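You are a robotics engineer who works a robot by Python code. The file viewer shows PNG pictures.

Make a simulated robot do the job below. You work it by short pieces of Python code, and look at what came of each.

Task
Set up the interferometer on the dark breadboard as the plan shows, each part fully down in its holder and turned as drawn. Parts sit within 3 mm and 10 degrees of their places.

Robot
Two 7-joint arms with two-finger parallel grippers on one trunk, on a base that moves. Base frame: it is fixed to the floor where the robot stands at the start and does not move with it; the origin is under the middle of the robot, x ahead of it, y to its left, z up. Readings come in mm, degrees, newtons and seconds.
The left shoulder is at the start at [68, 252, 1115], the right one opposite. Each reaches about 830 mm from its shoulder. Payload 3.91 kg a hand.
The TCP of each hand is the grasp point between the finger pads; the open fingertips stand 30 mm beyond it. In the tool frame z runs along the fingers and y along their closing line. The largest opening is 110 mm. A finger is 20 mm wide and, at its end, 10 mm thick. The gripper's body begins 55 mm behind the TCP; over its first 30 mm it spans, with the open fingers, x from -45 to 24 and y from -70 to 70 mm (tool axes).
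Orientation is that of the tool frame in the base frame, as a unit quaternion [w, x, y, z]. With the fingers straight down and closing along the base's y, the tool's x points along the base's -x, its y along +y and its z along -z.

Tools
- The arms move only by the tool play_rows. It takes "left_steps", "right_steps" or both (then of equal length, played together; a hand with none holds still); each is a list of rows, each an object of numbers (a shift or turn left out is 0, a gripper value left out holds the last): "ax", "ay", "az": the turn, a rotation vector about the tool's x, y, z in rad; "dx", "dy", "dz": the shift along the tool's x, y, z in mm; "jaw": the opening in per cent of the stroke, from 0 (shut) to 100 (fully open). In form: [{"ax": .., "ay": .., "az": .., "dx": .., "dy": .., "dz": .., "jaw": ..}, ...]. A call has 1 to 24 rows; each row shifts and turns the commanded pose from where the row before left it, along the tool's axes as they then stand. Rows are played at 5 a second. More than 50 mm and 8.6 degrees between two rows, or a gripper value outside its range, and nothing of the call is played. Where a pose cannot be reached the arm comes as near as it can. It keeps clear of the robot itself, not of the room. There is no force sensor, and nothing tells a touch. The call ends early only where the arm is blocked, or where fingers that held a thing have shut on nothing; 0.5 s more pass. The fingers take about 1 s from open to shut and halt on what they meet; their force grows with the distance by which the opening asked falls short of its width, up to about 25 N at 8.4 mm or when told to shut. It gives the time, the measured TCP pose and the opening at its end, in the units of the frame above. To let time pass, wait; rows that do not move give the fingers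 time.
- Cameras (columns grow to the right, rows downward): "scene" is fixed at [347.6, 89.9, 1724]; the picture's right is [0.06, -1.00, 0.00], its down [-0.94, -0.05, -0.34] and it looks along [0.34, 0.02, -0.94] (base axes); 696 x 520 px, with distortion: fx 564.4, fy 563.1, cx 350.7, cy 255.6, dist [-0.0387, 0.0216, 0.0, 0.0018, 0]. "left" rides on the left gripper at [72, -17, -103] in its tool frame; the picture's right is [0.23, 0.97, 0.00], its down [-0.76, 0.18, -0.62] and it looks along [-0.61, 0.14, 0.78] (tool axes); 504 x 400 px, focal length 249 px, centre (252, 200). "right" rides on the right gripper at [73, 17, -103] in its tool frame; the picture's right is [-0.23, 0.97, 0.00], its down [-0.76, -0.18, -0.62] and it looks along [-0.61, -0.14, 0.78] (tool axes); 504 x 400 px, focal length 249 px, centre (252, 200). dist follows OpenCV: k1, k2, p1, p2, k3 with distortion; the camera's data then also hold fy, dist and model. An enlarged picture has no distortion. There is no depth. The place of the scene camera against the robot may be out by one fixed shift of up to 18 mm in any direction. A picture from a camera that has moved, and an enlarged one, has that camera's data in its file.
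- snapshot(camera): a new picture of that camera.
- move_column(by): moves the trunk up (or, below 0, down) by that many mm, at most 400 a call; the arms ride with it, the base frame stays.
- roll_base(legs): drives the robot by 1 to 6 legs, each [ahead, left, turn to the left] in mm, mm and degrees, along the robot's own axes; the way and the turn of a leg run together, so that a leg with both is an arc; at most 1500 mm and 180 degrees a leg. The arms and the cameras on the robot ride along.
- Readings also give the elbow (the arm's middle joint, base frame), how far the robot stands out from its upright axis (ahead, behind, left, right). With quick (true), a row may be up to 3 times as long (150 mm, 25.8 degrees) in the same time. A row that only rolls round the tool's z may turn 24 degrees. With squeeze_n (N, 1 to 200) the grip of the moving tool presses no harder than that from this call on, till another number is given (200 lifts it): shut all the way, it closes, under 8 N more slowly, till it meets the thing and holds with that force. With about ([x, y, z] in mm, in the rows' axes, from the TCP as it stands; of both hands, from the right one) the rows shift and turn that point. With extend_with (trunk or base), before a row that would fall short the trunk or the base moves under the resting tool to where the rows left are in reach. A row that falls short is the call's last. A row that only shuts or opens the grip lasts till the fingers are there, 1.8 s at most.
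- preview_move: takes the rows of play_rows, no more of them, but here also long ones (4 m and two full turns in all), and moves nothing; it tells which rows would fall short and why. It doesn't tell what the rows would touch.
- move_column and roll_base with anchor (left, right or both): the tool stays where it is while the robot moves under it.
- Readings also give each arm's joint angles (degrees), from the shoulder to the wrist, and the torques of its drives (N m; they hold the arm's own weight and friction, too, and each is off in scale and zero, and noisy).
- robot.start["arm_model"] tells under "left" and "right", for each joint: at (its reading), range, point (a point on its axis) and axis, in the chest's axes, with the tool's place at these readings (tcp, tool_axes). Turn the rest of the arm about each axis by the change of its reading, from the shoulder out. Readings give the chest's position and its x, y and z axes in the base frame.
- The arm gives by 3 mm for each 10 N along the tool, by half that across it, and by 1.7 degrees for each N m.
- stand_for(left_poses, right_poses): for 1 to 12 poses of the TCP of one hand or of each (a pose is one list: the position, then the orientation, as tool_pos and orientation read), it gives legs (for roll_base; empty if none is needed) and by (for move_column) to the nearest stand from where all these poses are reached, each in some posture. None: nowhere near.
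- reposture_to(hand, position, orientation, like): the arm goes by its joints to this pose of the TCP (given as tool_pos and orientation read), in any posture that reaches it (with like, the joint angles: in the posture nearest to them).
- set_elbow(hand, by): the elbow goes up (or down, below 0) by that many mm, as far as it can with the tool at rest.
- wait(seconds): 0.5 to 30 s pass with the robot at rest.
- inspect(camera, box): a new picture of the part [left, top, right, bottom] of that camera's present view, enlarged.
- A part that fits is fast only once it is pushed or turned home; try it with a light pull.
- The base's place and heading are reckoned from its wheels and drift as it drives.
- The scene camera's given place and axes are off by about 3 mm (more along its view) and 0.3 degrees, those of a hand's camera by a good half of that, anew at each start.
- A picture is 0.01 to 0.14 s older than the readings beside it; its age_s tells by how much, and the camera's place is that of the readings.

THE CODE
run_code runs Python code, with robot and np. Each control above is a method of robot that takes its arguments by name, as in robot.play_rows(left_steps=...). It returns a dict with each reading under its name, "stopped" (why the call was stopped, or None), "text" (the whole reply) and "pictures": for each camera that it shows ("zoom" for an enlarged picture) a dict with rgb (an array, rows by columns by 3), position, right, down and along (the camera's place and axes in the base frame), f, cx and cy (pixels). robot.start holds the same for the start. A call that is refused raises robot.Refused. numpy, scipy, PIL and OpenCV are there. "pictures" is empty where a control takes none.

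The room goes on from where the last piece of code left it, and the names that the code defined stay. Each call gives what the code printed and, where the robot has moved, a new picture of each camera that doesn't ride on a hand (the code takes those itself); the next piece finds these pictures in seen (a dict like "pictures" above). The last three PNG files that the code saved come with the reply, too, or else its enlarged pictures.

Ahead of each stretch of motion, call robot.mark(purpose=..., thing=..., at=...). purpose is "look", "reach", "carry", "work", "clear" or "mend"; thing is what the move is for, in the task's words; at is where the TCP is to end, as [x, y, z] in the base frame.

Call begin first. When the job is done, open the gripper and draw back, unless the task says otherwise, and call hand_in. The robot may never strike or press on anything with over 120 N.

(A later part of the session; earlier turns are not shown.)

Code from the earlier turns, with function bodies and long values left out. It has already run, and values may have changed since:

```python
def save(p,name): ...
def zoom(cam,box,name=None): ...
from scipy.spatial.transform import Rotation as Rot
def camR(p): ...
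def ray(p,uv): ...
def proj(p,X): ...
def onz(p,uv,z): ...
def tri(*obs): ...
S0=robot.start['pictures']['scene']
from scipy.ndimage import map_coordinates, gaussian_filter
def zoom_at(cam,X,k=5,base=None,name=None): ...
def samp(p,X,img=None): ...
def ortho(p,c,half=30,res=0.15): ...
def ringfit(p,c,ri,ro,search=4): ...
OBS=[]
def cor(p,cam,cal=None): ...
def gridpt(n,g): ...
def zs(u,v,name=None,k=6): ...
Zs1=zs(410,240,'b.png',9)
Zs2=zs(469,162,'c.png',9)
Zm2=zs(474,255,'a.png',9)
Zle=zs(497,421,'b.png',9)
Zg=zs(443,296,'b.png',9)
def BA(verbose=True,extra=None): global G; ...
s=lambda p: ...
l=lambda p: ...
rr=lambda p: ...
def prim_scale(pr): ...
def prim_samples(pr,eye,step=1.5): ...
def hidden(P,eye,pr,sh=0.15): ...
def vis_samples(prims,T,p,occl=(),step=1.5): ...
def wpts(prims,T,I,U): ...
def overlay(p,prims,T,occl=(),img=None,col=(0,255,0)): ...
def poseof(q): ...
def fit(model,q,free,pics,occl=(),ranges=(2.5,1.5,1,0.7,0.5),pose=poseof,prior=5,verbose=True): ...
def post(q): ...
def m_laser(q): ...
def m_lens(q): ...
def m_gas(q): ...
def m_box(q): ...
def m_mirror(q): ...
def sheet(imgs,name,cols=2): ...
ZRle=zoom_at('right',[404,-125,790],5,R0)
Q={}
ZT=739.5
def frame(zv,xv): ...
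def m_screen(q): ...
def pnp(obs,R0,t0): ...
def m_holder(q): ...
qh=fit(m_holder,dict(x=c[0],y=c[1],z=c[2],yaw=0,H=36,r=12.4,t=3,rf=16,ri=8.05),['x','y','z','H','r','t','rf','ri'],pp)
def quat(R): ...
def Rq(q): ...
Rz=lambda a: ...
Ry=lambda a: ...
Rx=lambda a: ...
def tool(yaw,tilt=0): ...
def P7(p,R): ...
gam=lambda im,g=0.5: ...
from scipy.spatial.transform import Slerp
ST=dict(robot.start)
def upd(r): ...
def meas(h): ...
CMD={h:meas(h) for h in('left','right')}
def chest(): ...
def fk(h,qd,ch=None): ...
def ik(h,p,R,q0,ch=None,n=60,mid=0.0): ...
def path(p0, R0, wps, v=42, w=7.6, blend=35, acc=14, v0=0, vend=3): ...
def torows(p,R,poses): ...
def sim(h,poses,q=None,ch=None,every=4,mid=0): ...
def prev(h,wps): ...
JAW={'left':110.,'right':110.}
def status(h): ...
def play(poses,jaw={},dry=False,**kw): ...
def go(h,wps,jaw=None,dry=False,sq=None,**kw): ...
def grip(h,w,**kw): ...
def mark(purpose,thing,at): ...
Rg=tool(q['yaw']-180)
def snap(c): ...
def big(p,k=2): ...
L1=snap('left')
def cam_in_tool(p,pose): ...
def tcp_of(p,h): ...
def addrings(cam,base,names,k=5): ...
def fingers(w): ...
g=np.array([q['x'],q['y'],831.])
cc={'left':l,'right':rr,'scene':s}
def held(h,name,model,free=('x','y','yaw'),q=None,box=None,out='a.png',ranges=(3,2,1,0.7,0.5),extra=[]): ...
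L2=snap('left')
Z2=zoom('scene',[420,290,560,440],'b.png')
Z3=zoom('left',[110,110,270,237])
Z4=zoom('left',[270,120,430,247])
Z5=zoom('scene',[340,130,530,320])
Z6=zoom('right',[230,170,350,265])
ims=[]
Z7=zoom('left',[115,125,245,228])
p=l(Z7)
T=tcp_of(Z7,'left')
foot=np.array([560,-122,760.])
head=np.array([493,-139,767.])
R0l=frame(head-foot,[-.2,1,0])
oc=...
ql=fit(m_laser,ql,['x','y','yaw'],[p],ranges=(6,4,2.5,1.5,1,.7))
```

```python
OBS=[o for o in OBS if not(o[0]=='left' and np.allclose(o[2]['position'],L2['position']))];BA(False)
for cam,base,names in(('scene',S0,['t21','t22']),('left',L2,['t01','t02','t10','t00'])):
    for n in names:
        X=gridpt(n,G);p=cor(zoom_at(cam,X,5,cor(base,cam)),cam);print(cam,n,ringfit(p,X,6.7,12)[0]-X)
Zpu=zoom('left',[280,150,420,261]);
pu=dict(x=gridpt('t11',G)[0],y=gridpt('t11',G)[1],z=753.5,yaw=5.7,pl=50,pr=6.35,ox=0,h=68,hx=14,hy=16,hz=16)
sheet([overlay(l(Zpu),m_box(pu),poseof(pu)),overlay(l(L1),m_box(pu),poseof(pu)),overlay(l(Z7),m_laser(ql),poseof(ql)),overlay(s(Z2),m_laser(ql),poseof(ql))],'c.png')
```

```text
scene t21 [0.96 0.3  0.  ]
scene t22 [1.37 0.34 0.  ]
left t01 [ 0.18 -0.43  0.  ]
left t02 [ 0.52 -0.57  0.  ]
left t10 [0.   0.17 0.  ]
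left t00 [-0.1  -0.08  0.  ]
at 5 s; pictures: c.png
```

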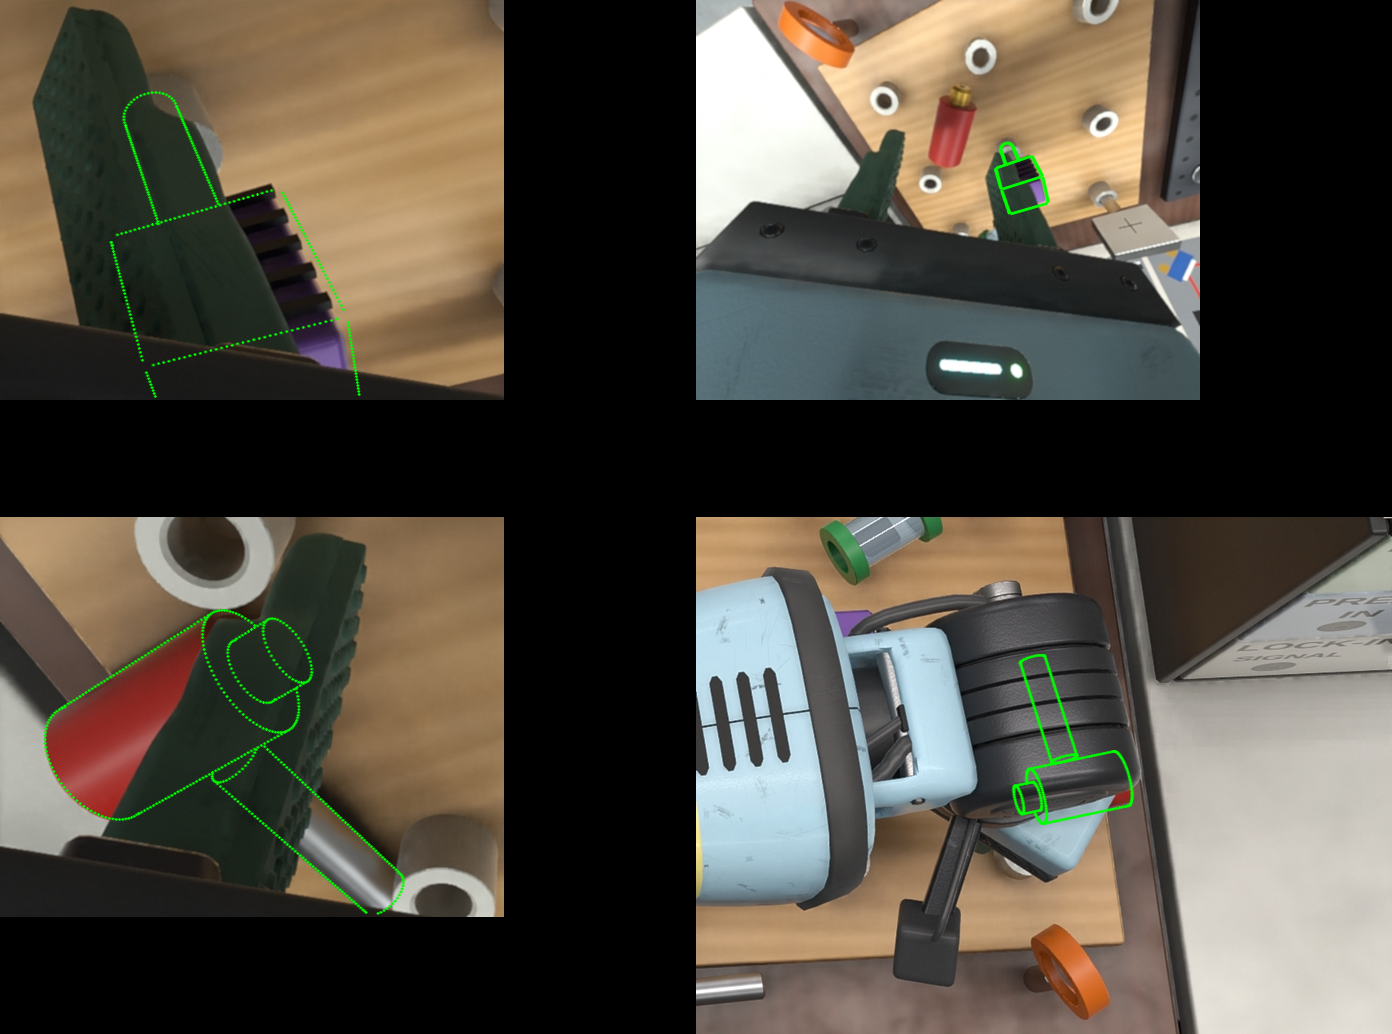

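```python
Q['laser']=ql
Zl2=zoom('left',[0,0,160,127])
Q['lens']=fit(m_lens,Q['lens'],['x','y','z','yaw'],[s(Zle),rr(ZRle),l(Zl2)])
q=Q['lens'];g=np.array([q['x'],q['y'],q['z']+q['h']+10]);Rg=tool(q['yaw']-180)
mark('reach','lens',g)
p0,R_=CMD['left']
go('left',[([p0[0]-8,p0[1]-6,888],tool(-33)),([g[0]+.5,g[1]+1.3,888],Rg),([g[0]+.5,g[1]+1.3,872],Rg)],jaw=(80,.3,.9),v=25,acc=8,blend=25)
qq,T,Z=held('left','lens',m_lens)
```

```text
{'x': 403.67, 'y': -123.87, 'z': 740.73, 'yaw': 123.36} med 0.125 752
t 7.1 10 rows; chest [50.3, 0.1, 1124.5] [0.1, -1.1, 0.0]
left pos [ 406.2 -122.9  871.3] dev [ 2.03 -0.33 -0.7 ] rot dev [ 0.1  -0.05  0.34] w 79.8 q [110.  -6. -90.  86.  81. -90.  37.] elbow [392.0, 187.0, 1063.8]
{'x': 404.91, 'y': -122.7, 'yaw': 123.39} med 0.09 264
tcp [ 406.49 -122.53  871.58] dev [ 2.32  0.04 -0.42] rot dev [ 0.1  -0.07  0.24]
head in tool [ 0.68 -1.54 63.93] foot in tool [  0.63  -1.68 130.85]
at 7 s; pictures: scene, a.png
```

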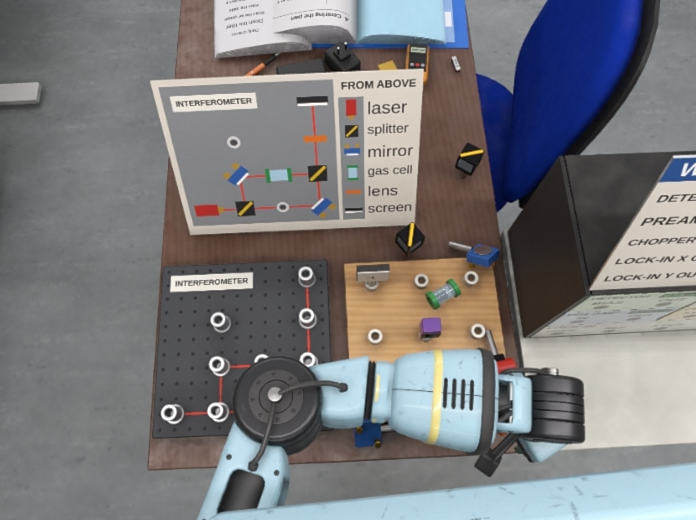

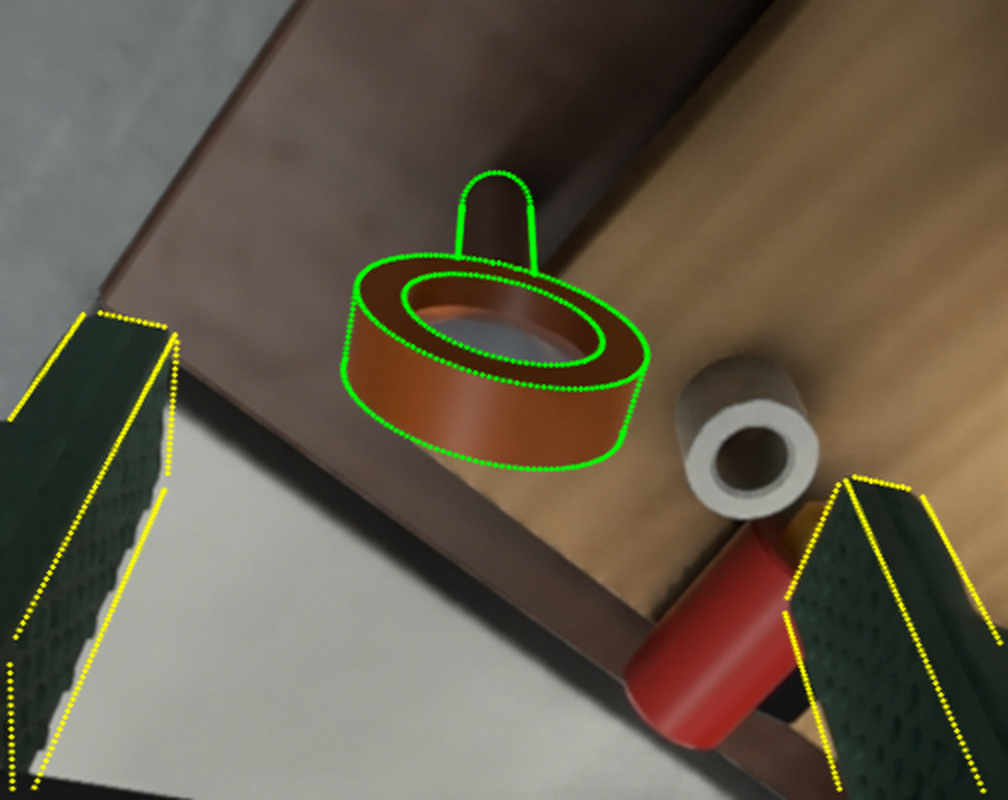

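```python
def intool(qq,T):
    R,t=poseof(qq);return T[1].T@R,T[1].T@(t-T[0])
d=np.array([qq['x'],qq['y'],qq['z']+qq['h']+10])-T[0]
go('left',[(CMD['left'][0]+d,Rg)],v=12,acc=5)
qq,T,Z=held('left','lens',m_lens)
```

```text
t 8.8 7 rows; chest [50.4, 0.1, 1124.4] [0.1, -1.1, 0.0]
left pos [ 401.6 -121.7  817.5] dev [-0.99  1.04 -0.57] rot dev [ 0.3  -0.16 -0.23] w 79.8 q [105.  -7. -94.  85.  76. -87.  35.] elbow [385.3, 185.2, 1032.4]
{'x': 406.29, 'y': -123.01, 'yaw': 124.09} med 0.103 268
tcp [ 403.2  -121.68  819.1 ] dev [0.61 1.07 1.03] rot dev [ 0.22 -0.1  -0.26]
head in tool [-2.83  1.82 11.46] foot in tool [-2.98  1.58 78.37]
at 9 s; pictures: scene, a.png
```

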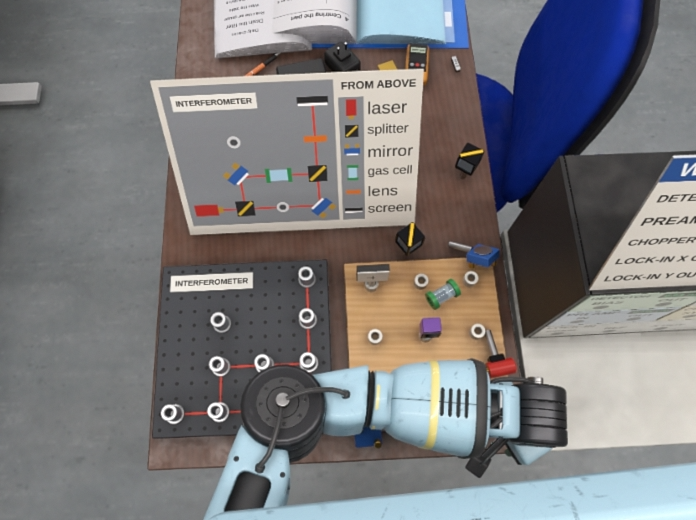

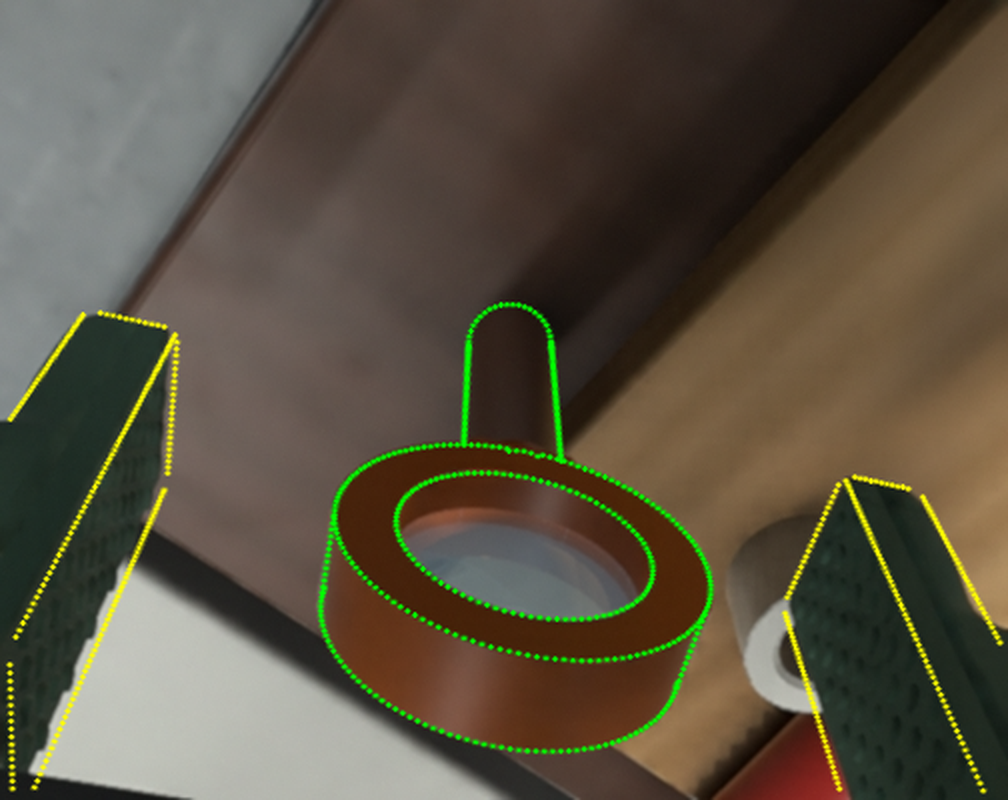

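```python
qq,T,Z=held('left','lens',m_lens,free=('x','y','z','yaw'),q=qq)
d=np.array([qq['x'],qq['y'],qq['z']+qq['h']+10])-T[0];d[2]=0;print(d)
def lin(h,dp,n,R=None):
    p0,R0_=CMD[h];R=R0_ if R is None else R;sl=Slerp([0,1],Rot.from_matrix([R0_,R]))
    return [(p0+np.array(dp)*(i+1)/n,sl((i+1)/n).as_matrix()) for i in range(n)]
play({'left':lin('left',d*0.9,3)},{'left':(52,0,1)})
qq,T,Z=held('left','lens',m_lens,free=('x','y','z','yaw'))
```

```text
{'x': 405.81, 'y': -122.62, 'z': 741.6, 'yaw': 123.7} med 0.071 269
tcp [ 403.2  -121.68  819.1 ] dev [0.61 1.07 1.03] rot dev [ 0.22 -0.1  -0.26]
head in tool [-2.24  1.63 10.58] foot in tool [-2.39  1.39 77.5 ]
[ 2.61 -0.94  0.  ]
t 9.9 3 rows; chest [50.4, 0.1, 1124.5] [0.1, -1.1, 0.0]
left pos [ 405.2 -123.7  817.1] dev [ 0.26 -0.11 -0.97] rot dev [ 0.3  -0.16 -0.23] w 52.0 q [105.  -7. -94.  84.  76. -86.  35.] elbow [385.4, 182.2, 1033.0]
{'x': 404.05, 'y': -123.67, 'z': 740.26, 'yaw': 123.51} med 0.081 268
tcp [ 404.4  -124.5   817.66] dev [-0.54 -0.9  -0.41] rot dev [ 0.19 -0.02 -0.11]
head in tool [ 0.86  0.15 10.49] foot in tool [ 0.69  0.   77.4 ]
at 10 s; pictures: scene, a.png
```

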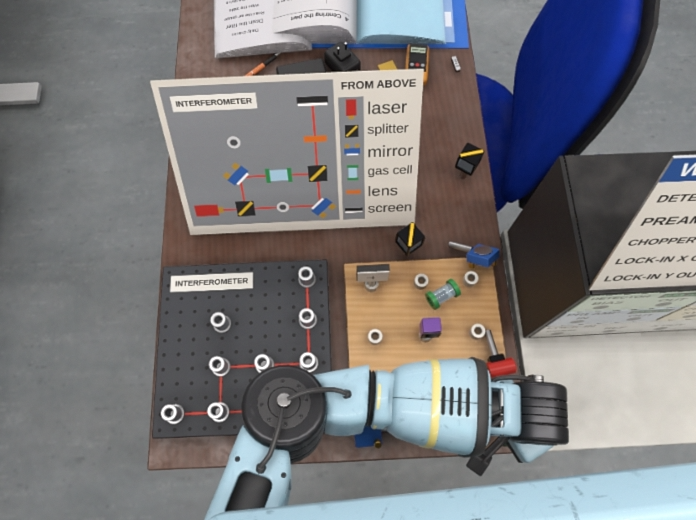

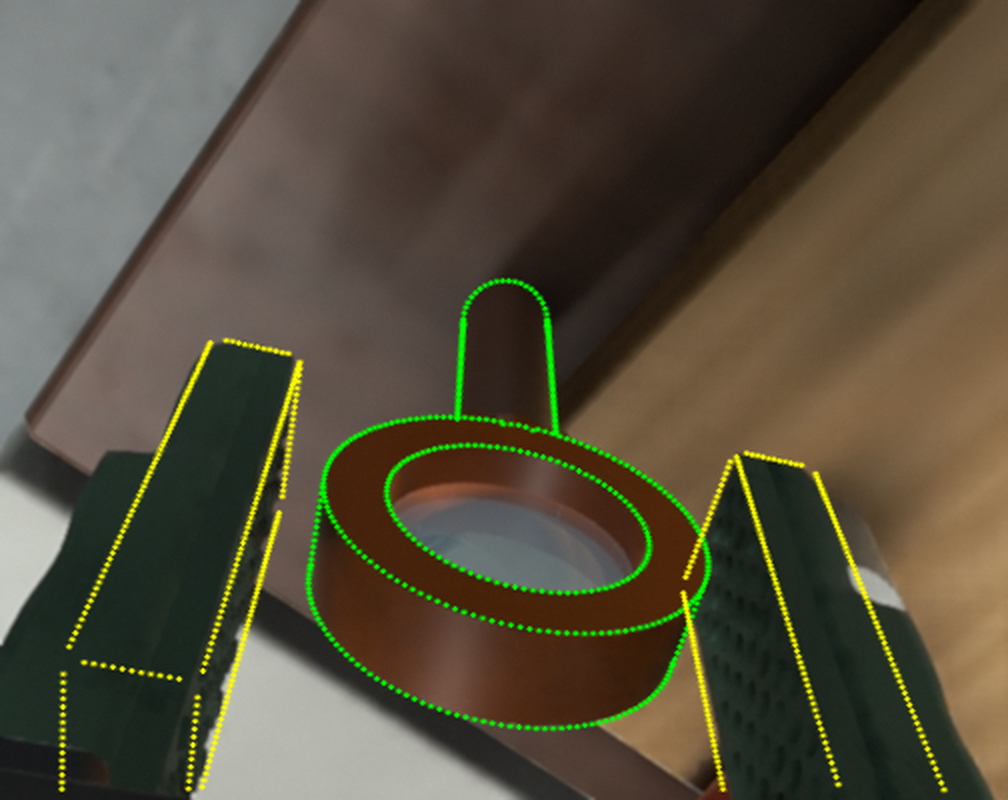

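```python
def close(h,widths,dp=(0,0,0),**kw):
    ps=lin(h,dp,1)*len(widths);rows=torows(*CMD[h],ps)
    for r_,w in zip(rows,widths): r_['jaw']=w/1.1
    r=robot.play_rows(**{h+'_steps':rows},**kw);upd(r);JAW[h]=widths[-1];CMD[h]=ps[-1];print('t',r['t'],r['stopped']);status(h)
close('left',[43,28])
F6=('x','y','z','yaw','pitch','roll')
qq,T,Z=held('left','lens',m_lens,free=F6,q={**qq,'pitch':0,'roll':0})
IN=intool(qq,T)
```

```text
t 10.9 None
left pos [ 405.2 -123.8  817.2] dev [ 0.26 -0.21 -0.87] rot dev [ 0.2  -0.11 -0.23] w 41.1 q [105.  -7. -94.  84.  76. -86.  35.] elbow [385.4, 182.2, 1033.0]
{'x': 403.92, 'y': -123.56, 'z': 739.37, 'yaw': 123.64, 'pitch': -0.28, 'roll': -0.08} med 0.073 227
tcp [ 404.39 -124.61  817.66] dev [-0.55 -1.02 -0.41] rot dev [ 0.18 -0.02 -0.11]
head in tool [ 0.79  0.07 11.37] foot in tool [ 0.95  0.03 78.29]
at 11 s; pictures: scene, a.png
```

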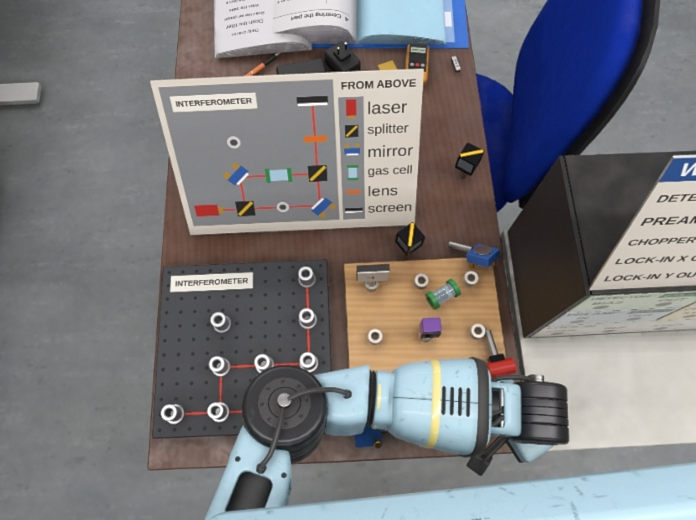

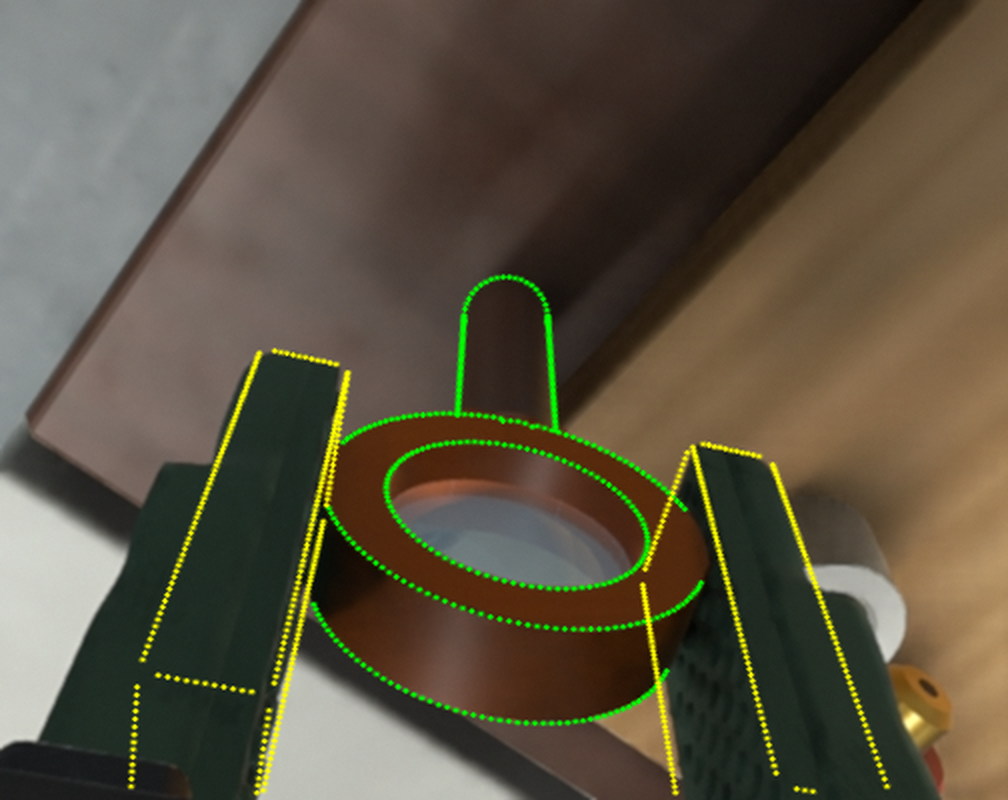

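```python
BY=np.degrees(G[3]);ZH=G[2]
def tcp_for(IN,foot,yaw):
    R=Rz(yaw)@IN[0].T;return np.array(foot)-R@IN[1],R
def q_from(q,R,t): return {**q,'R0':R,'x':t[0],'y':t[1],'z':t[2],'yaw':0,'pitch':0,'roll':0}
def grip_occl(T,w): return [((T[1],T[0]),('b',(0,sg*(w/2+5.5),-12),(11,6,43))) for sg in(-1,1)]+[((T[1],T[0]),('b',(0,sg*(w/2+10),-22),(12,10,33))) for sg in(-1,1)]+[((T[1],T[0]),('b',(-10,0,-70),(35,70,16)))]
def aim(h,name,model,hn,refit=True,box=None,out='a.png',zfree=False):
    global IN
    Z=zoom(h,box or [160,60,344,206]);p=cc[h](Z);T=tcp_of(Z,h);oc=grip_occl(T,ST[h+'_gripper_width']);p['occl']=oc
    qq=q_from(Q[name],T[1]@IN[0],T[0]+T[1]@IN[1])
    if refit: qq=fit(model,qq,list(F6),[p],ranges=(1.5,1,.7,.5),prior=1.5)
    R,t=poseof(qq);print('foot in tool',intool(qq,T)[1],'was',IN[1]);IN=intool(qq,T)
    c=gridpt(hn,G);c[2]+=(T[0][2]-meas(h)[0][2])/2
    def grow(pr): return ('b',pr[1],np.array(pr[2])+.7) if pr[0]=='b' else (*pr[:3],pr[3]+.7,pr[4]+.7)
    p['occl']=oc2=oc+[((R,t),grow(pr)) for pr in model(qq)]
    h0={**qh,'x':c[0],'y':c[1],'z':c[2]}
    h1=fit(m_holder,h0,['x','y'],[p],ranges=(3,2,1,.7,.5));h2=fit(m_holder,h1,['x','y','z'],[p],ranges=(1,.7,.5))
    im=overlay(p,model(qq),(R,t),oc);im=overlay(p,m_holder(h1),poseof(h1),oc2,im,(255,0,255));sheet([big(im)],out)
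    d=poseof(h1)[1]-t
    print('holder - foot',d,'(z free:',poseof(h2)[1]-t,') tilt',np.degrees(R[:2,2]),'yaw',np.degrees(np.arctan2(R[1,0],R[0,0]))-BY)
    pm,Rm=meas(h);print('by readings',gridpt(hn,G)-(pm+Rm@IN[1]))
    return d,R
mark('carry','lens',tcp_for(IN,gridpt('23',G)-[0,0,33],BY+180)[0])
ph,Rh=tcp_for(IN,gridpt('23',G)+[0,0,12],BY+180);p0,R_=CMD['left']
go('left',[([p0[0],p0[1],915],R_),([ph[0],ph[1],925],Rh),(ph,Rh)],blend=30)
d,R=aim('left','lens',m_lens,'23')
```

```text
t 14.5 16 rows; chest [50.5, 0.1, 1124.3] [0.1, -1.1, 0.0]
left pos [565.3 187.4 881.6] dev [ 1.07 -1.51  1.66] rot dev [-0.04  0.13 -0.01] w 41.1 q [109.  34. -84.  88.  82. -91.  58.] elbow [354.1, 414.3, 1071.5]
{'x': 564.81, 'y': 186.14, 'z': 801.74, 'yaw': 0.07, 'pitch': -0.03, 'roll': -0.09} med 0.068 236
foot in tool [ 0.91 -0.04 78.28] was [ 0.95  0.03 78.29]
{'x': 564.46, 'y': 188.27} med 0.081 232
{'x': 563.93, 'y': 188.06, 'z': 790.82} med 0.044 232
holder - foot [ -0.35   2.13 -12.89] (z free: [ -0.89   1.92 -10.93] ) tilt [0.17 0.14] yaw -180.04554832705057
by readings [ -0.93   1.64 -13.68]
at 14 s; pictures: scene, a.png
```

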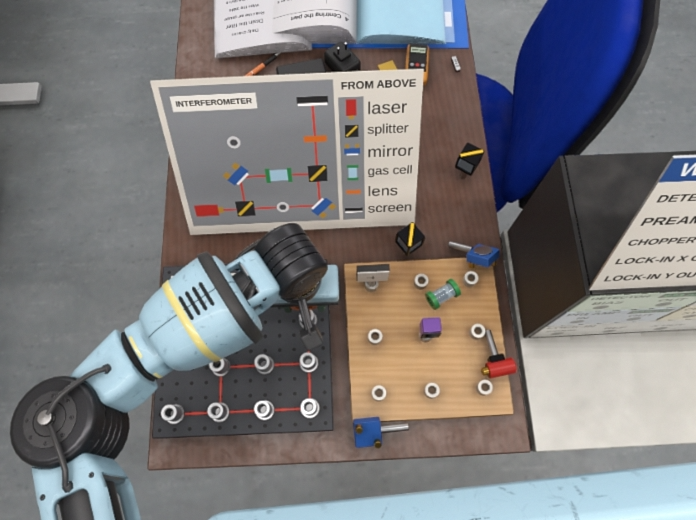

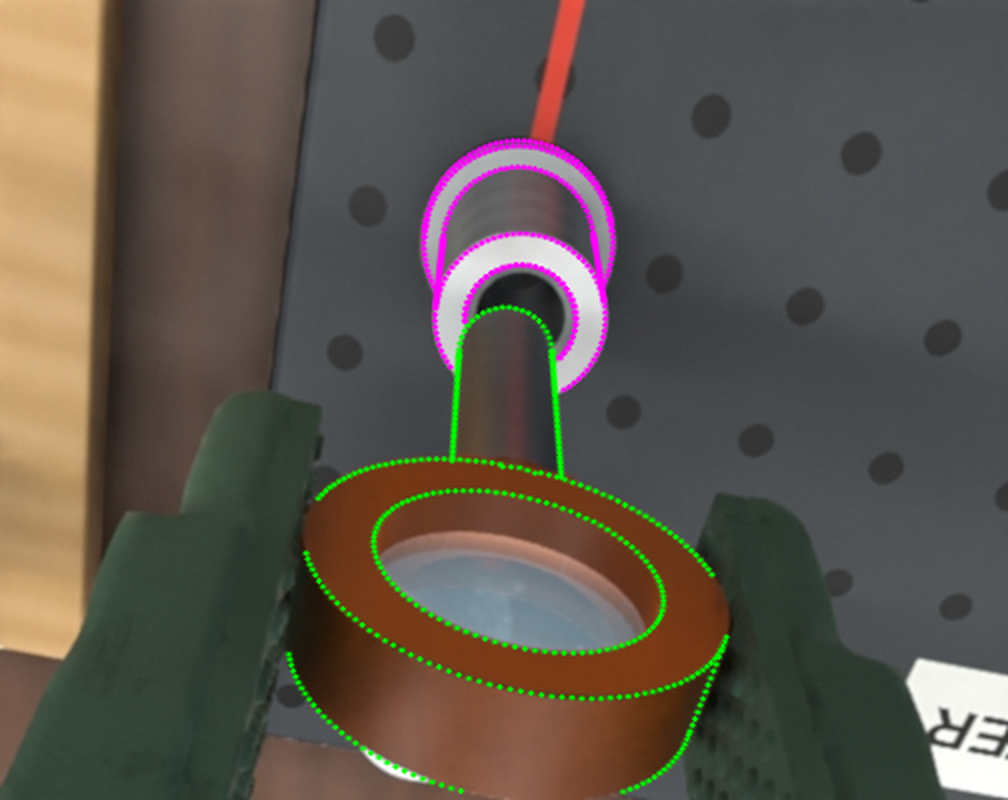

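```python
play({'left':lin('left',[-0.6,1.6,-9],2)})
d,R=aim('left','lens',m_lens,'23')
```

```text
t 15.3 2 rows; chest [50.4, 0.1, 1124.4] [0.1, -1.1, 0.0]
left pos [563.6 189.1 870.4] dev [-0.03 -1.41 -0.54] rot dev [-0.15  0.02 -0.24] w 41.1 q [108.  35. -84.  88.  81. -90.  58.] elbow [356.1, 417.6, 1065.3]
{'x': 563.4, 'y': 188.58, 'z': 793.18, 'yaw': 0.03, 'pitch': 0.04, 'roll': 0.03} med 0.074 233
foot in tool [ 1.01 -0.05 78.19] was [ 0.91 -0.04 78.28]
{'x': 563.96, 'y': 188.64} med 0.079 230
{'x': 563.59, 'y': 188.52, 'z': 791.41} med 0.078 231
holder - foot [ 0.56  0.06 -3.04] (z free: [ 0.19 -0.06 -1.77] ) tilt [0.1  0.08] yaw -180.07371905299945
by readings [ 0.7   0.1  -2.56]
at 15 s; pictures: scene, a.png
```

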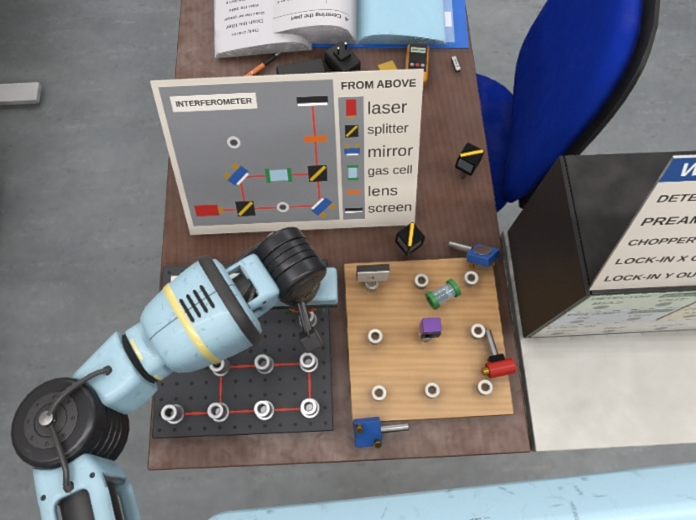

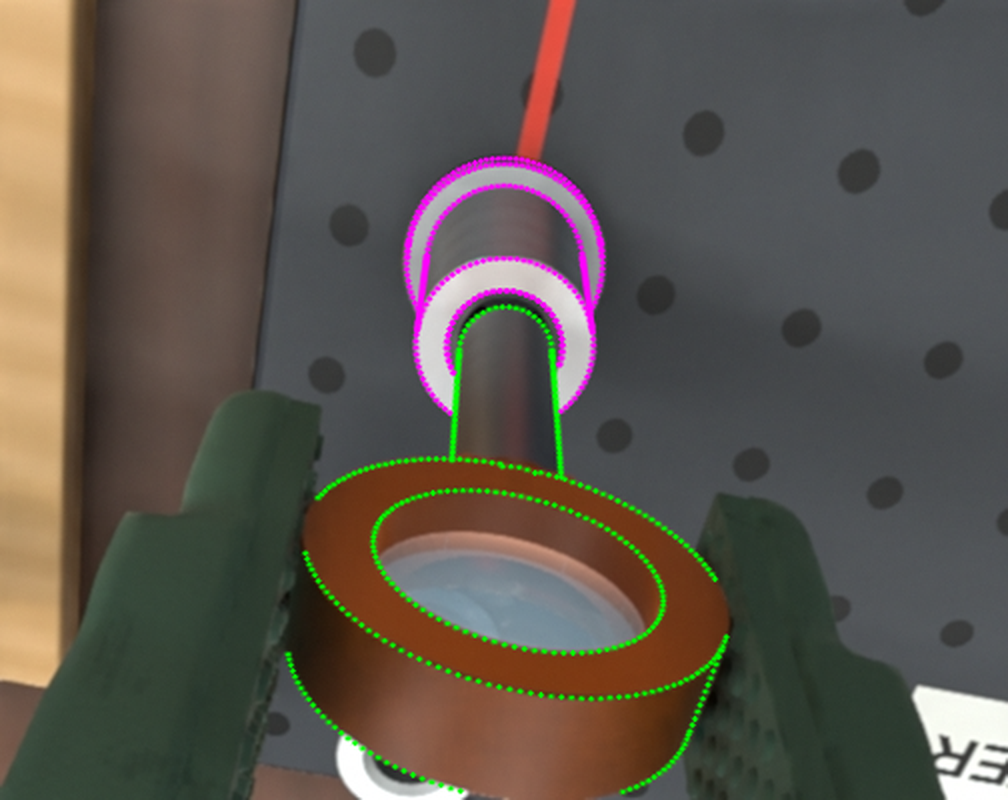

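```python
for o in OBS:
    if o[1] in('12','13','01','02','23') and o[0] in('scene','left') and not(o[0]=='left' and o[1]=='23'):
        p=cor(o[2],o[0]);c=onz(p,o[3],ZH);v=(c-p['position'])[:2];a0=np.arctan2(v[1],v[0]);th=a0+np.linspace(-.7,.7,25);U=np.c_[np.cos(th),np.sin(th),0*th]
        Ds=np.arange(15,50,.25);sc=[(samp(p,c-[0,0,D]+U*6.4)-samp(p,c-[0,0,D]+U*6.9)).mean() for D in Ds];print(o[0],o[1],Ds[np.argmax(sc)],'slope',round(np.linalg.norm(v)/(p['position'][2]-ZH),3))
go('left',[(CMD['left'][0]+[0.3,0,-33],CMD['left'][1])],v=7,acc=4,vend=2)
d,R=aim('left','lens',m_lens,'23')
print(ST['left_joint torques'])
```

```text
scene 01 32.0 slope 0.247
scene 02 32.0 slope 0.173
scene 12 32.25 slope 0.223
scene 13 32.25 slope 0.179
scene 23 32.25 slope 0.255
left 13 31.75 slope 0.11
left 12 32.5 slope 0.149
t 17.1 7 rows; chest [50.3, 0.1, 1125.0] [0.1, -1.1, 0.0]
left pos [565.4 191.1 836.8] dev [ 1.47  0.59 -1.14] rot dev [-0.16  0.13 -0.24] w 41.1 q [106.  34. -86.  86.  80. -86.  57.] elbow [351.5, 413.2, 1051.0]
{'x': 562.63, 'y': 189.31, 'z': 758.35, 'yaw': 0.06, 'pitch': -0.02, 'roll': -0.79} med 0.103 223
foot in tool [ 1.14 -0.96 78.03] was [ 1.01 -0.05 78.19]
{'x': 562.77, 'y': 189.78} med 0.079 212
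{'x': 562.64, 'y': 189.72, 'z': 789.84} med 0.08 213
holder - foot [ 0.14  0.47 31.09] (z free: [ 0.01  0.42 31.49] ) tilt [0.13 0.94] yaw -179.86809943100565
by readings [-0.89 -0.97 30.88]
[21.0, -0.21, 9.45, 1.42, -0.04, -0.03, 0.07]
at 17 s; pictures: scene, a.png
```

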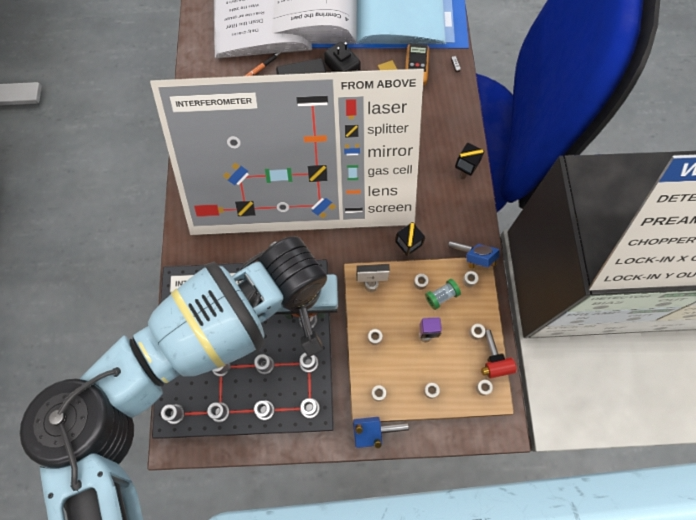

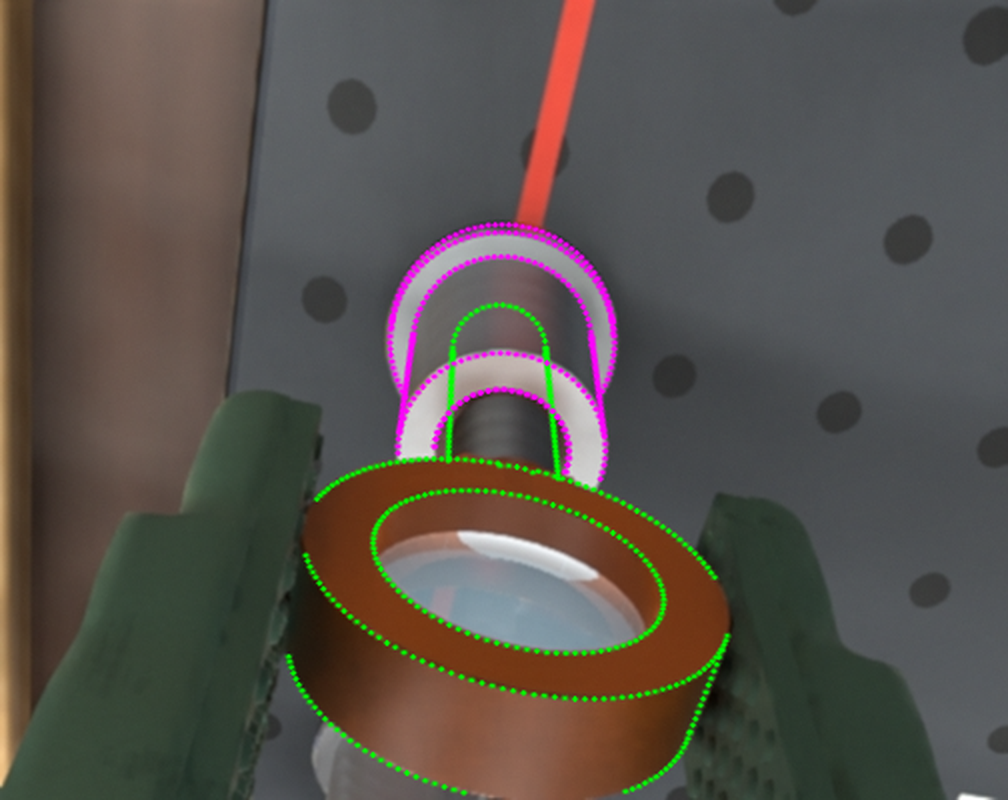

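```python
play({'left':lin('left',[-0.4,-0.8,-1.5],1)});print(ST['left_joint torques'])
mark('clear','lens',CMD['left'][0]+[0,0,70])
close('left',[50,62])
qq,T,Z=held('left','lens',m_lens,free=('x','y','z','yaw'),q={**Q['lens'],'x':gridpt('23',G)[0],'y':gridpt('23',G)[1],'z':ZH-31.2,'yaw':BY+180})
Q['lens']={**Q['lens'],'x':gridpt('23',G)[0],'y':gridpt('23',G)[1],'z':ZH-31.2,'yaw':BY+180}
Zla2=zs(497,355,None,8)
Q['laser']=fit(m_laser,Q['laser'],list(F6),[s(Zla2),{**l(Z7),'occl':oc}],prior=2)
R,t=poseof(Q['laser']);print(R,t,t+R@[0,0,67])
def gripper(h,w):
    sg=-1 if h=='left' else 1
    return [('b',(0,k*(w/2+5),10),(10,5,20)) for k in(-1,1)]+[('b',(0,k*(w/2+10),-25),(12,10,30)) for k in(-1,1)]+[('b',(-10.5,0,-70),(34.5,70,15)),('b',(-9,0,-108),(36,64,23)),('c',(0,0,-185),2,52,55),('b',(82,sg*19,-115),(20,19,20)),('b',(55,sg*13,-135),(25,10,8))]
Sn=snap('scene');T=meas('left');Zg1=zoom('scene',[180,190,400,380])
sheet([overlay(s(Zla2),m_laser(Q['laser']),poseof(Q['laser'])),overlay(s(Zg1),gripper('left',62),(T[1],T[0])),overlay(s(Z2),gripper('left',52),(tool(-30),np.array([481.5,-59,830.5])))],'b.png')
```

```text
t 17.6 1 rows; chest [50.3, 0.2, 1125.0] [0.1, -1.1, 0.0]
left pos [564.4 189.7 836.6] dev [ 0.87 -0.01  0.16] rot dev [-0.03 -0.09 -0.13] w 41.1 q [106.  34. -86.  86.  79. -86.  58.] elbow [351.5, 413.2, 1051.0]
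[20.36, -0.67, 8.47, 1.87, 0.31, -0.03, 0.08]
t 18.5 None
left pos [563.9 189.6 836.5] dev [ 0.37 -0.11  0.06] rot dev [ 0.09 -0.2  -0.13] w 62.4 q [106.  34. -86.  87.  79. -86.  58.] elbow [351.5, 413.2, 1051.0]
{'x': 564.16, 'y': 190.04, 'z': 759.91, 'yaw': 185.47} med 0.077 256
tcp [564.06 189.85 837.4 ] dev [0.53 0.14 0.97] rot dev [ 0.   -0.18 -0.05]
head in tool [-0.06  0.17 10.58] foot in tool [ 0.31  0.15 77.49]
{'x': 559.44, 'y': -122.73, 'z': 758.33, 'yaw': 0.04, 'pitch': 0.83, 'roll': -0.49} med 0.05 278
[[-0.25 -0.11 -0.96]
 [ 0.97 -0.03 -0.24]
 [ 0.   -0.99  0.12]] [ 559.44 -122.73  758.33] [ 494.94 -139.11  766.16]
at 19 s; pictures: scene, a.png, b.png
```

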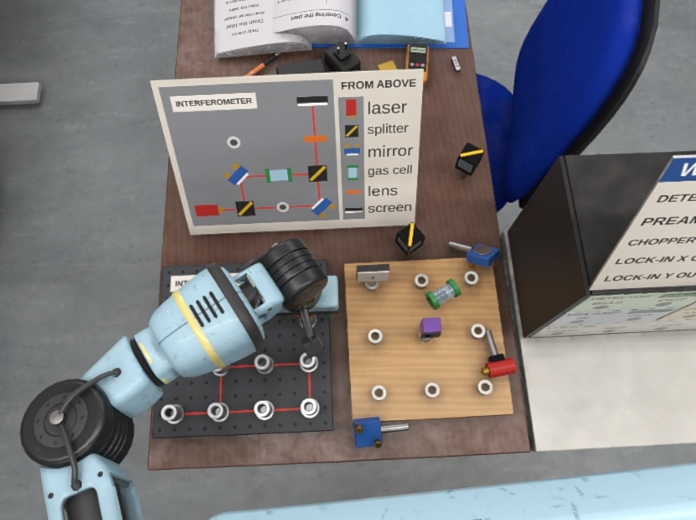

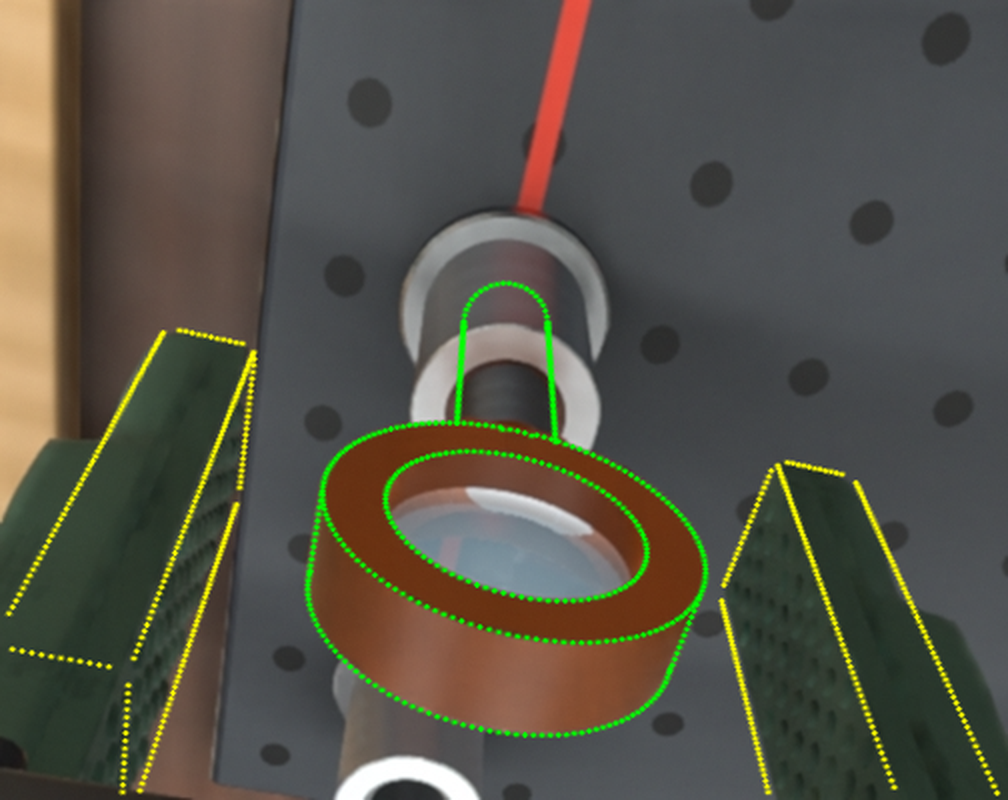

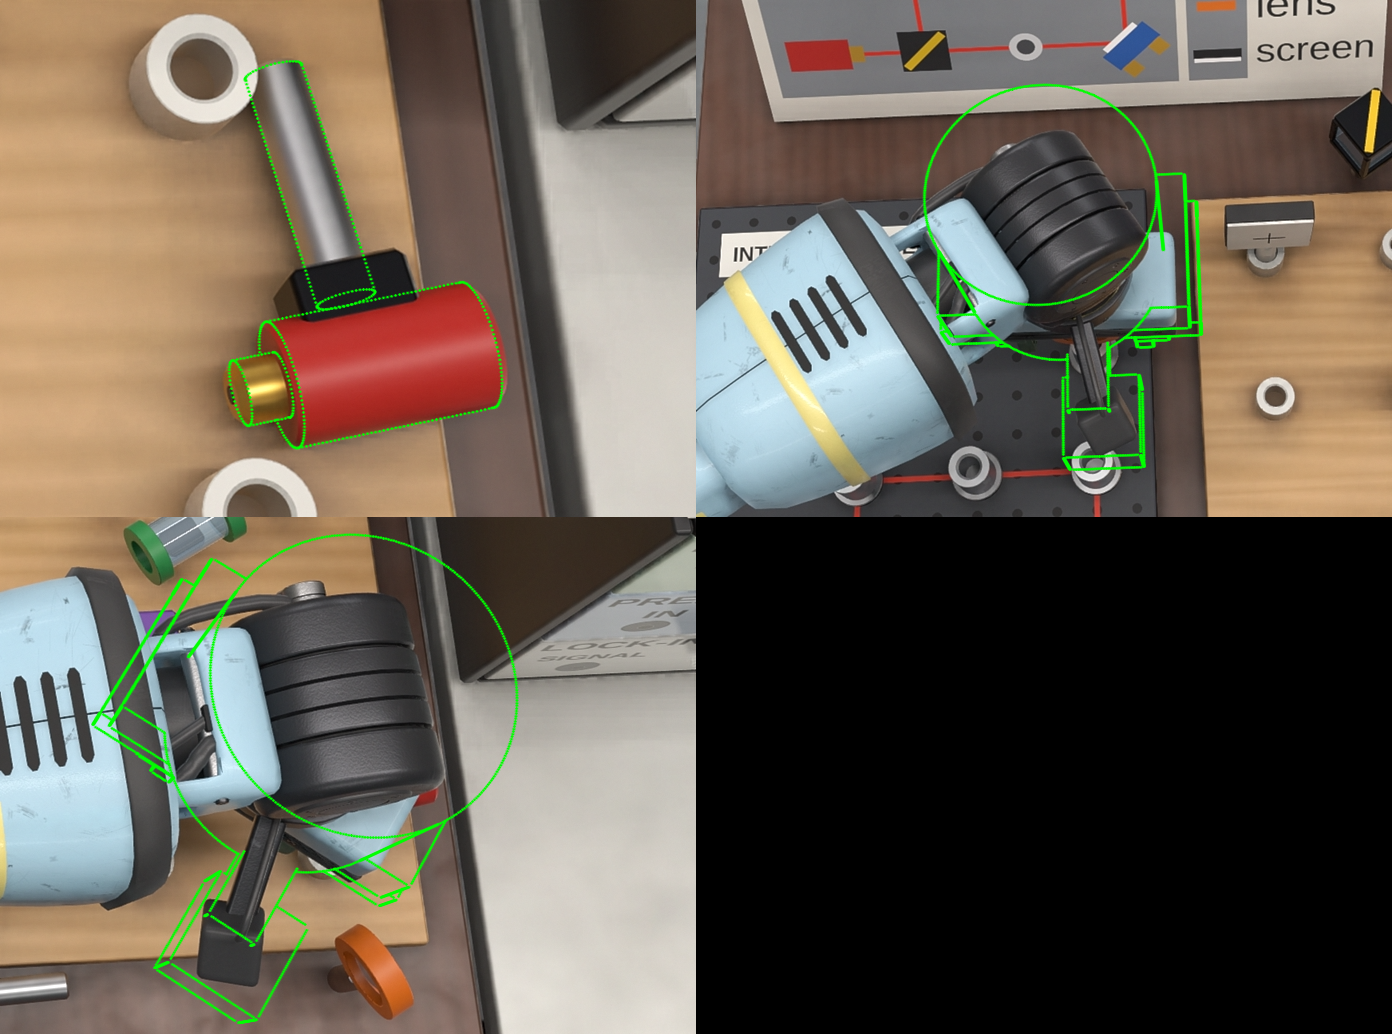

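```python
MOD={'laser':m_laser,'lens':m_lens,'gas':m_gas,'s1':m_box,'s2':m_box,'screen':m_screen,'m1':m_mirror,'m2':m_mirror,'purple':m_box}
Q['purple']={**pu,'hx':17,'hy':17,'hz':17}
def sdf(P,T,pr):
    X=(P-T[1])@T[0]-np.array(pr[1],float)
    if pr[0]=='b': d=abs(X)-np.array(pr[2])
    else: a=pr[2];d=np.c_[np.hypot(X[:,(a+1)%3],X[:,(a+2)%3])-pr[3],abs(X[:,a])-pr[4]]
    return np.linalg.norm(np.maximum(d,0),axis=1)+np.minimum(d.max(1),0)
def surf(pr,step=4):
    h=prim_scale(pr);g=[np.linspace(-1,1,max(2,int(2*a/step)+1)) for a in h];U=np.stack(np.meshgrid(*g,indexing='ij'),-1).reshape(-1,3);U=U[(abs(U)>.999).any(1)]
    if pr[0]=='c':
        ix=[(pr[2]+1)%3,(pr[2]+2)%3];U[:,ix]*=(abs(U[:,ix]).max(1)/np.maximum(np.linalg.norm(U[:,ix],axis=1),1e-9))[:,None]
    return U*h+np.array(pr[1],float)
def world(skip=()):
    E=[('table',(Rz(5.7),np.array([366,-190,ZT])),('b',(700,313,-15),(700,313,15))),
       ('white',(Rz(5.7),np.array([367,-195,ZT])),('b',(250,-200,-15),(250,200,15))),
       ('tray',(Rz(5.9),np.array([421.5,-164.5,ZT])),('b',(138.5,134.5,7),(138.5,134.5,7))),
       ('board',(Rz(5.7),np.array([382.5,133.5,ZT])),('b',(148,149,7),(148,149,7))),
       ('box',(Rz(6.5),np.array([553,-188,ZT])),('b',(102,-200,150),(102,200,150))),
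       ('sign',(Rz(6.5),np.array([553,-192,ZT+300])),('b',(80,-200,120),(80,200,120))),
       ('plan',(Rz(6.2)@Ry(22.3),np.array([766.5,3.7,ZT])),('b',(3,212,162),(3,213,162)))]
    for n in['00','01','02','03','11','12','13','21','23','33']: E.append((n,(np.eye(3),gridpt(n,G)),('c',(0,0,-18),2,12.4,18)))
    for i in range(3):
        for j in range(3): n='t%d%d'%(i,j);E.append((n,(np.eye(3),gridpt(n,G)+[1,0,0]),('c',(0,0,-9),2,12,9)))
    for n in Q:
        if n in MOD: E+=[(n,poseof(Q[n]),pr) for pr in MOD[n](Q[n])]
    return [e for e in E if e[0] not in skip]
def clear(h,poses,w,skip=(),load=None,top=4,IN_=None):
    P=np.concatenate([surf(pr,2 if i<4 else 6) for i,pr in enumerate(gripper(h,w))])
    if load:
        I_=IN if IN_ is None else IN_
        P=np.concatenate([P]+[surf(pr,3)@I_[0].T+I_[1] for pr in MOD[load](Q[load])]);skip=tuple(skip)+(load,)
    best={}
    for i,(p,R) in enumerate(poses):
        W=P@R.T+p
        for n,T,pr in world(skip):
            if sdf((p-100*R[:,2])[None],T,pr)[0]>260: continue
            d=sdf(W,T,pr).min()
            if d<best.get(n,(1e9,))[0]: best[n]=(round(float(d),1),i)
    return sorted(best.items(),key=lambda a:a[1])[:top]
Zg2=zs(443,296,None,9)
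Q['gas']=fit(m_gas,{**Q['gas'],'h':67,'z':754.4},['x','y','yaw'],[s(Zg2)])
q=Q['gas'];g=np.array([q['x'],q['y'],q['z']+q['h']+10]);Rg=tool(q['yaw']-180);p0,R_=CMD['left']
W=[([p0[0],p0[1],915],R_),([g[0],g[1],920],Rg),([g[0],g[1],880],Rg)]
PP=path(p0,R_,W,blend=25);print(clear('left',PP,62));sim('left',PP,every=0);play({'left':PP},dry=True)
```

```text
{'x': 603.59, 'y': -36.48, 'yaw': 123.7} med 0.066 321
[('lens', (9.4, 0)), ('purple', (19.5, 14)), ('gas', (27.3, 14)), ('23', (29.7, 0))]
14 [604. -36. 880.] [112.  -6. -87.  47.  83. -88.  -3.] err 0.0 0.0 elbow [ 394.  190. 1082.] wrist [ 604.  -36. 1070.]
15 rows every row is in reach
at 19 s; pictures: scene, 163_zoom.png
```

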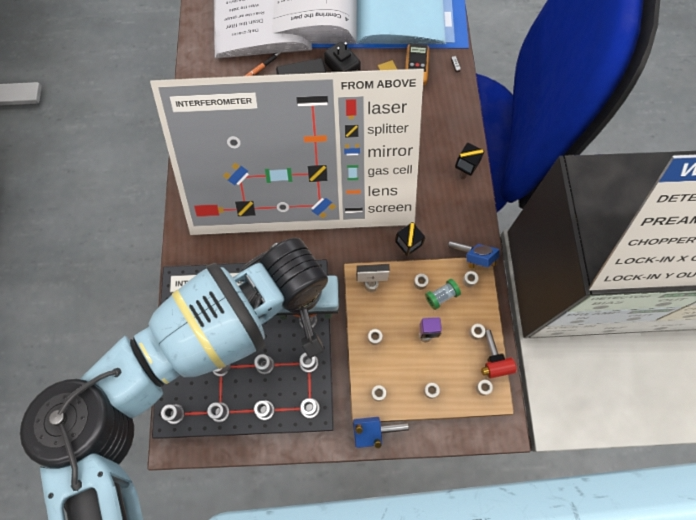

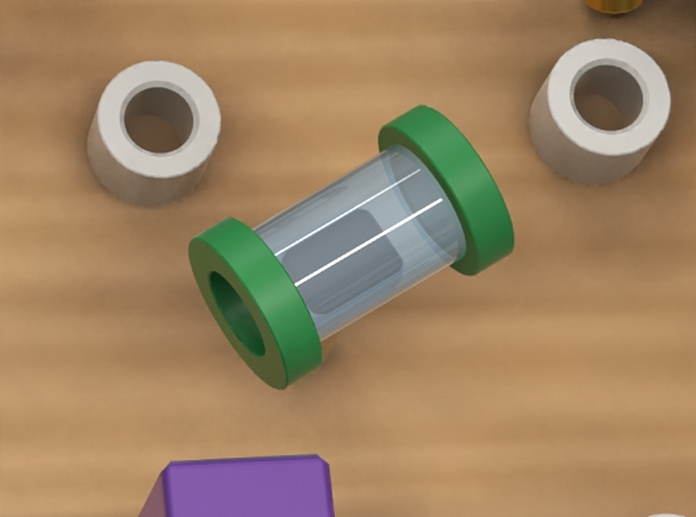

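```python
mark('reach','gas cell',g)
play({'left':PP})
F4=('x','y','z','yaw')
qq,T,Z=held('left','gas',m_gas,free=F4)
print(g-meas('left')[0])
```

```text
t 22.1 15 rows; chest [50.4, 0.1, 1124.1] [0.1, -1.1, 0.0]
left pos [603.9 -38.9 878.6] dev [ 0.31 -2.42 -1.4 ] rot dev [-0.2   0.11  0.35] w 62.4 q [112.  -6. -86.  47.  82. -89.  -3.] elbow [394.0, 187.1, 1080.8]
{'x': 603.52, 'y': -34.44, 'z': 753.27, 'yaw': 123.69} med 0.045 307
tcp [603.1  -36.67 878.25] dev [-0.5  -0.19 -1.75] rot dev [-0.16  0.1   0.24]
head in tool [ 1.69  1.77 57.97] foot in tool [  1.79   1.97 124.97]
[ -0.31   2.42 -47.2 ]
at 22 s; pictures: scene, a.png
```

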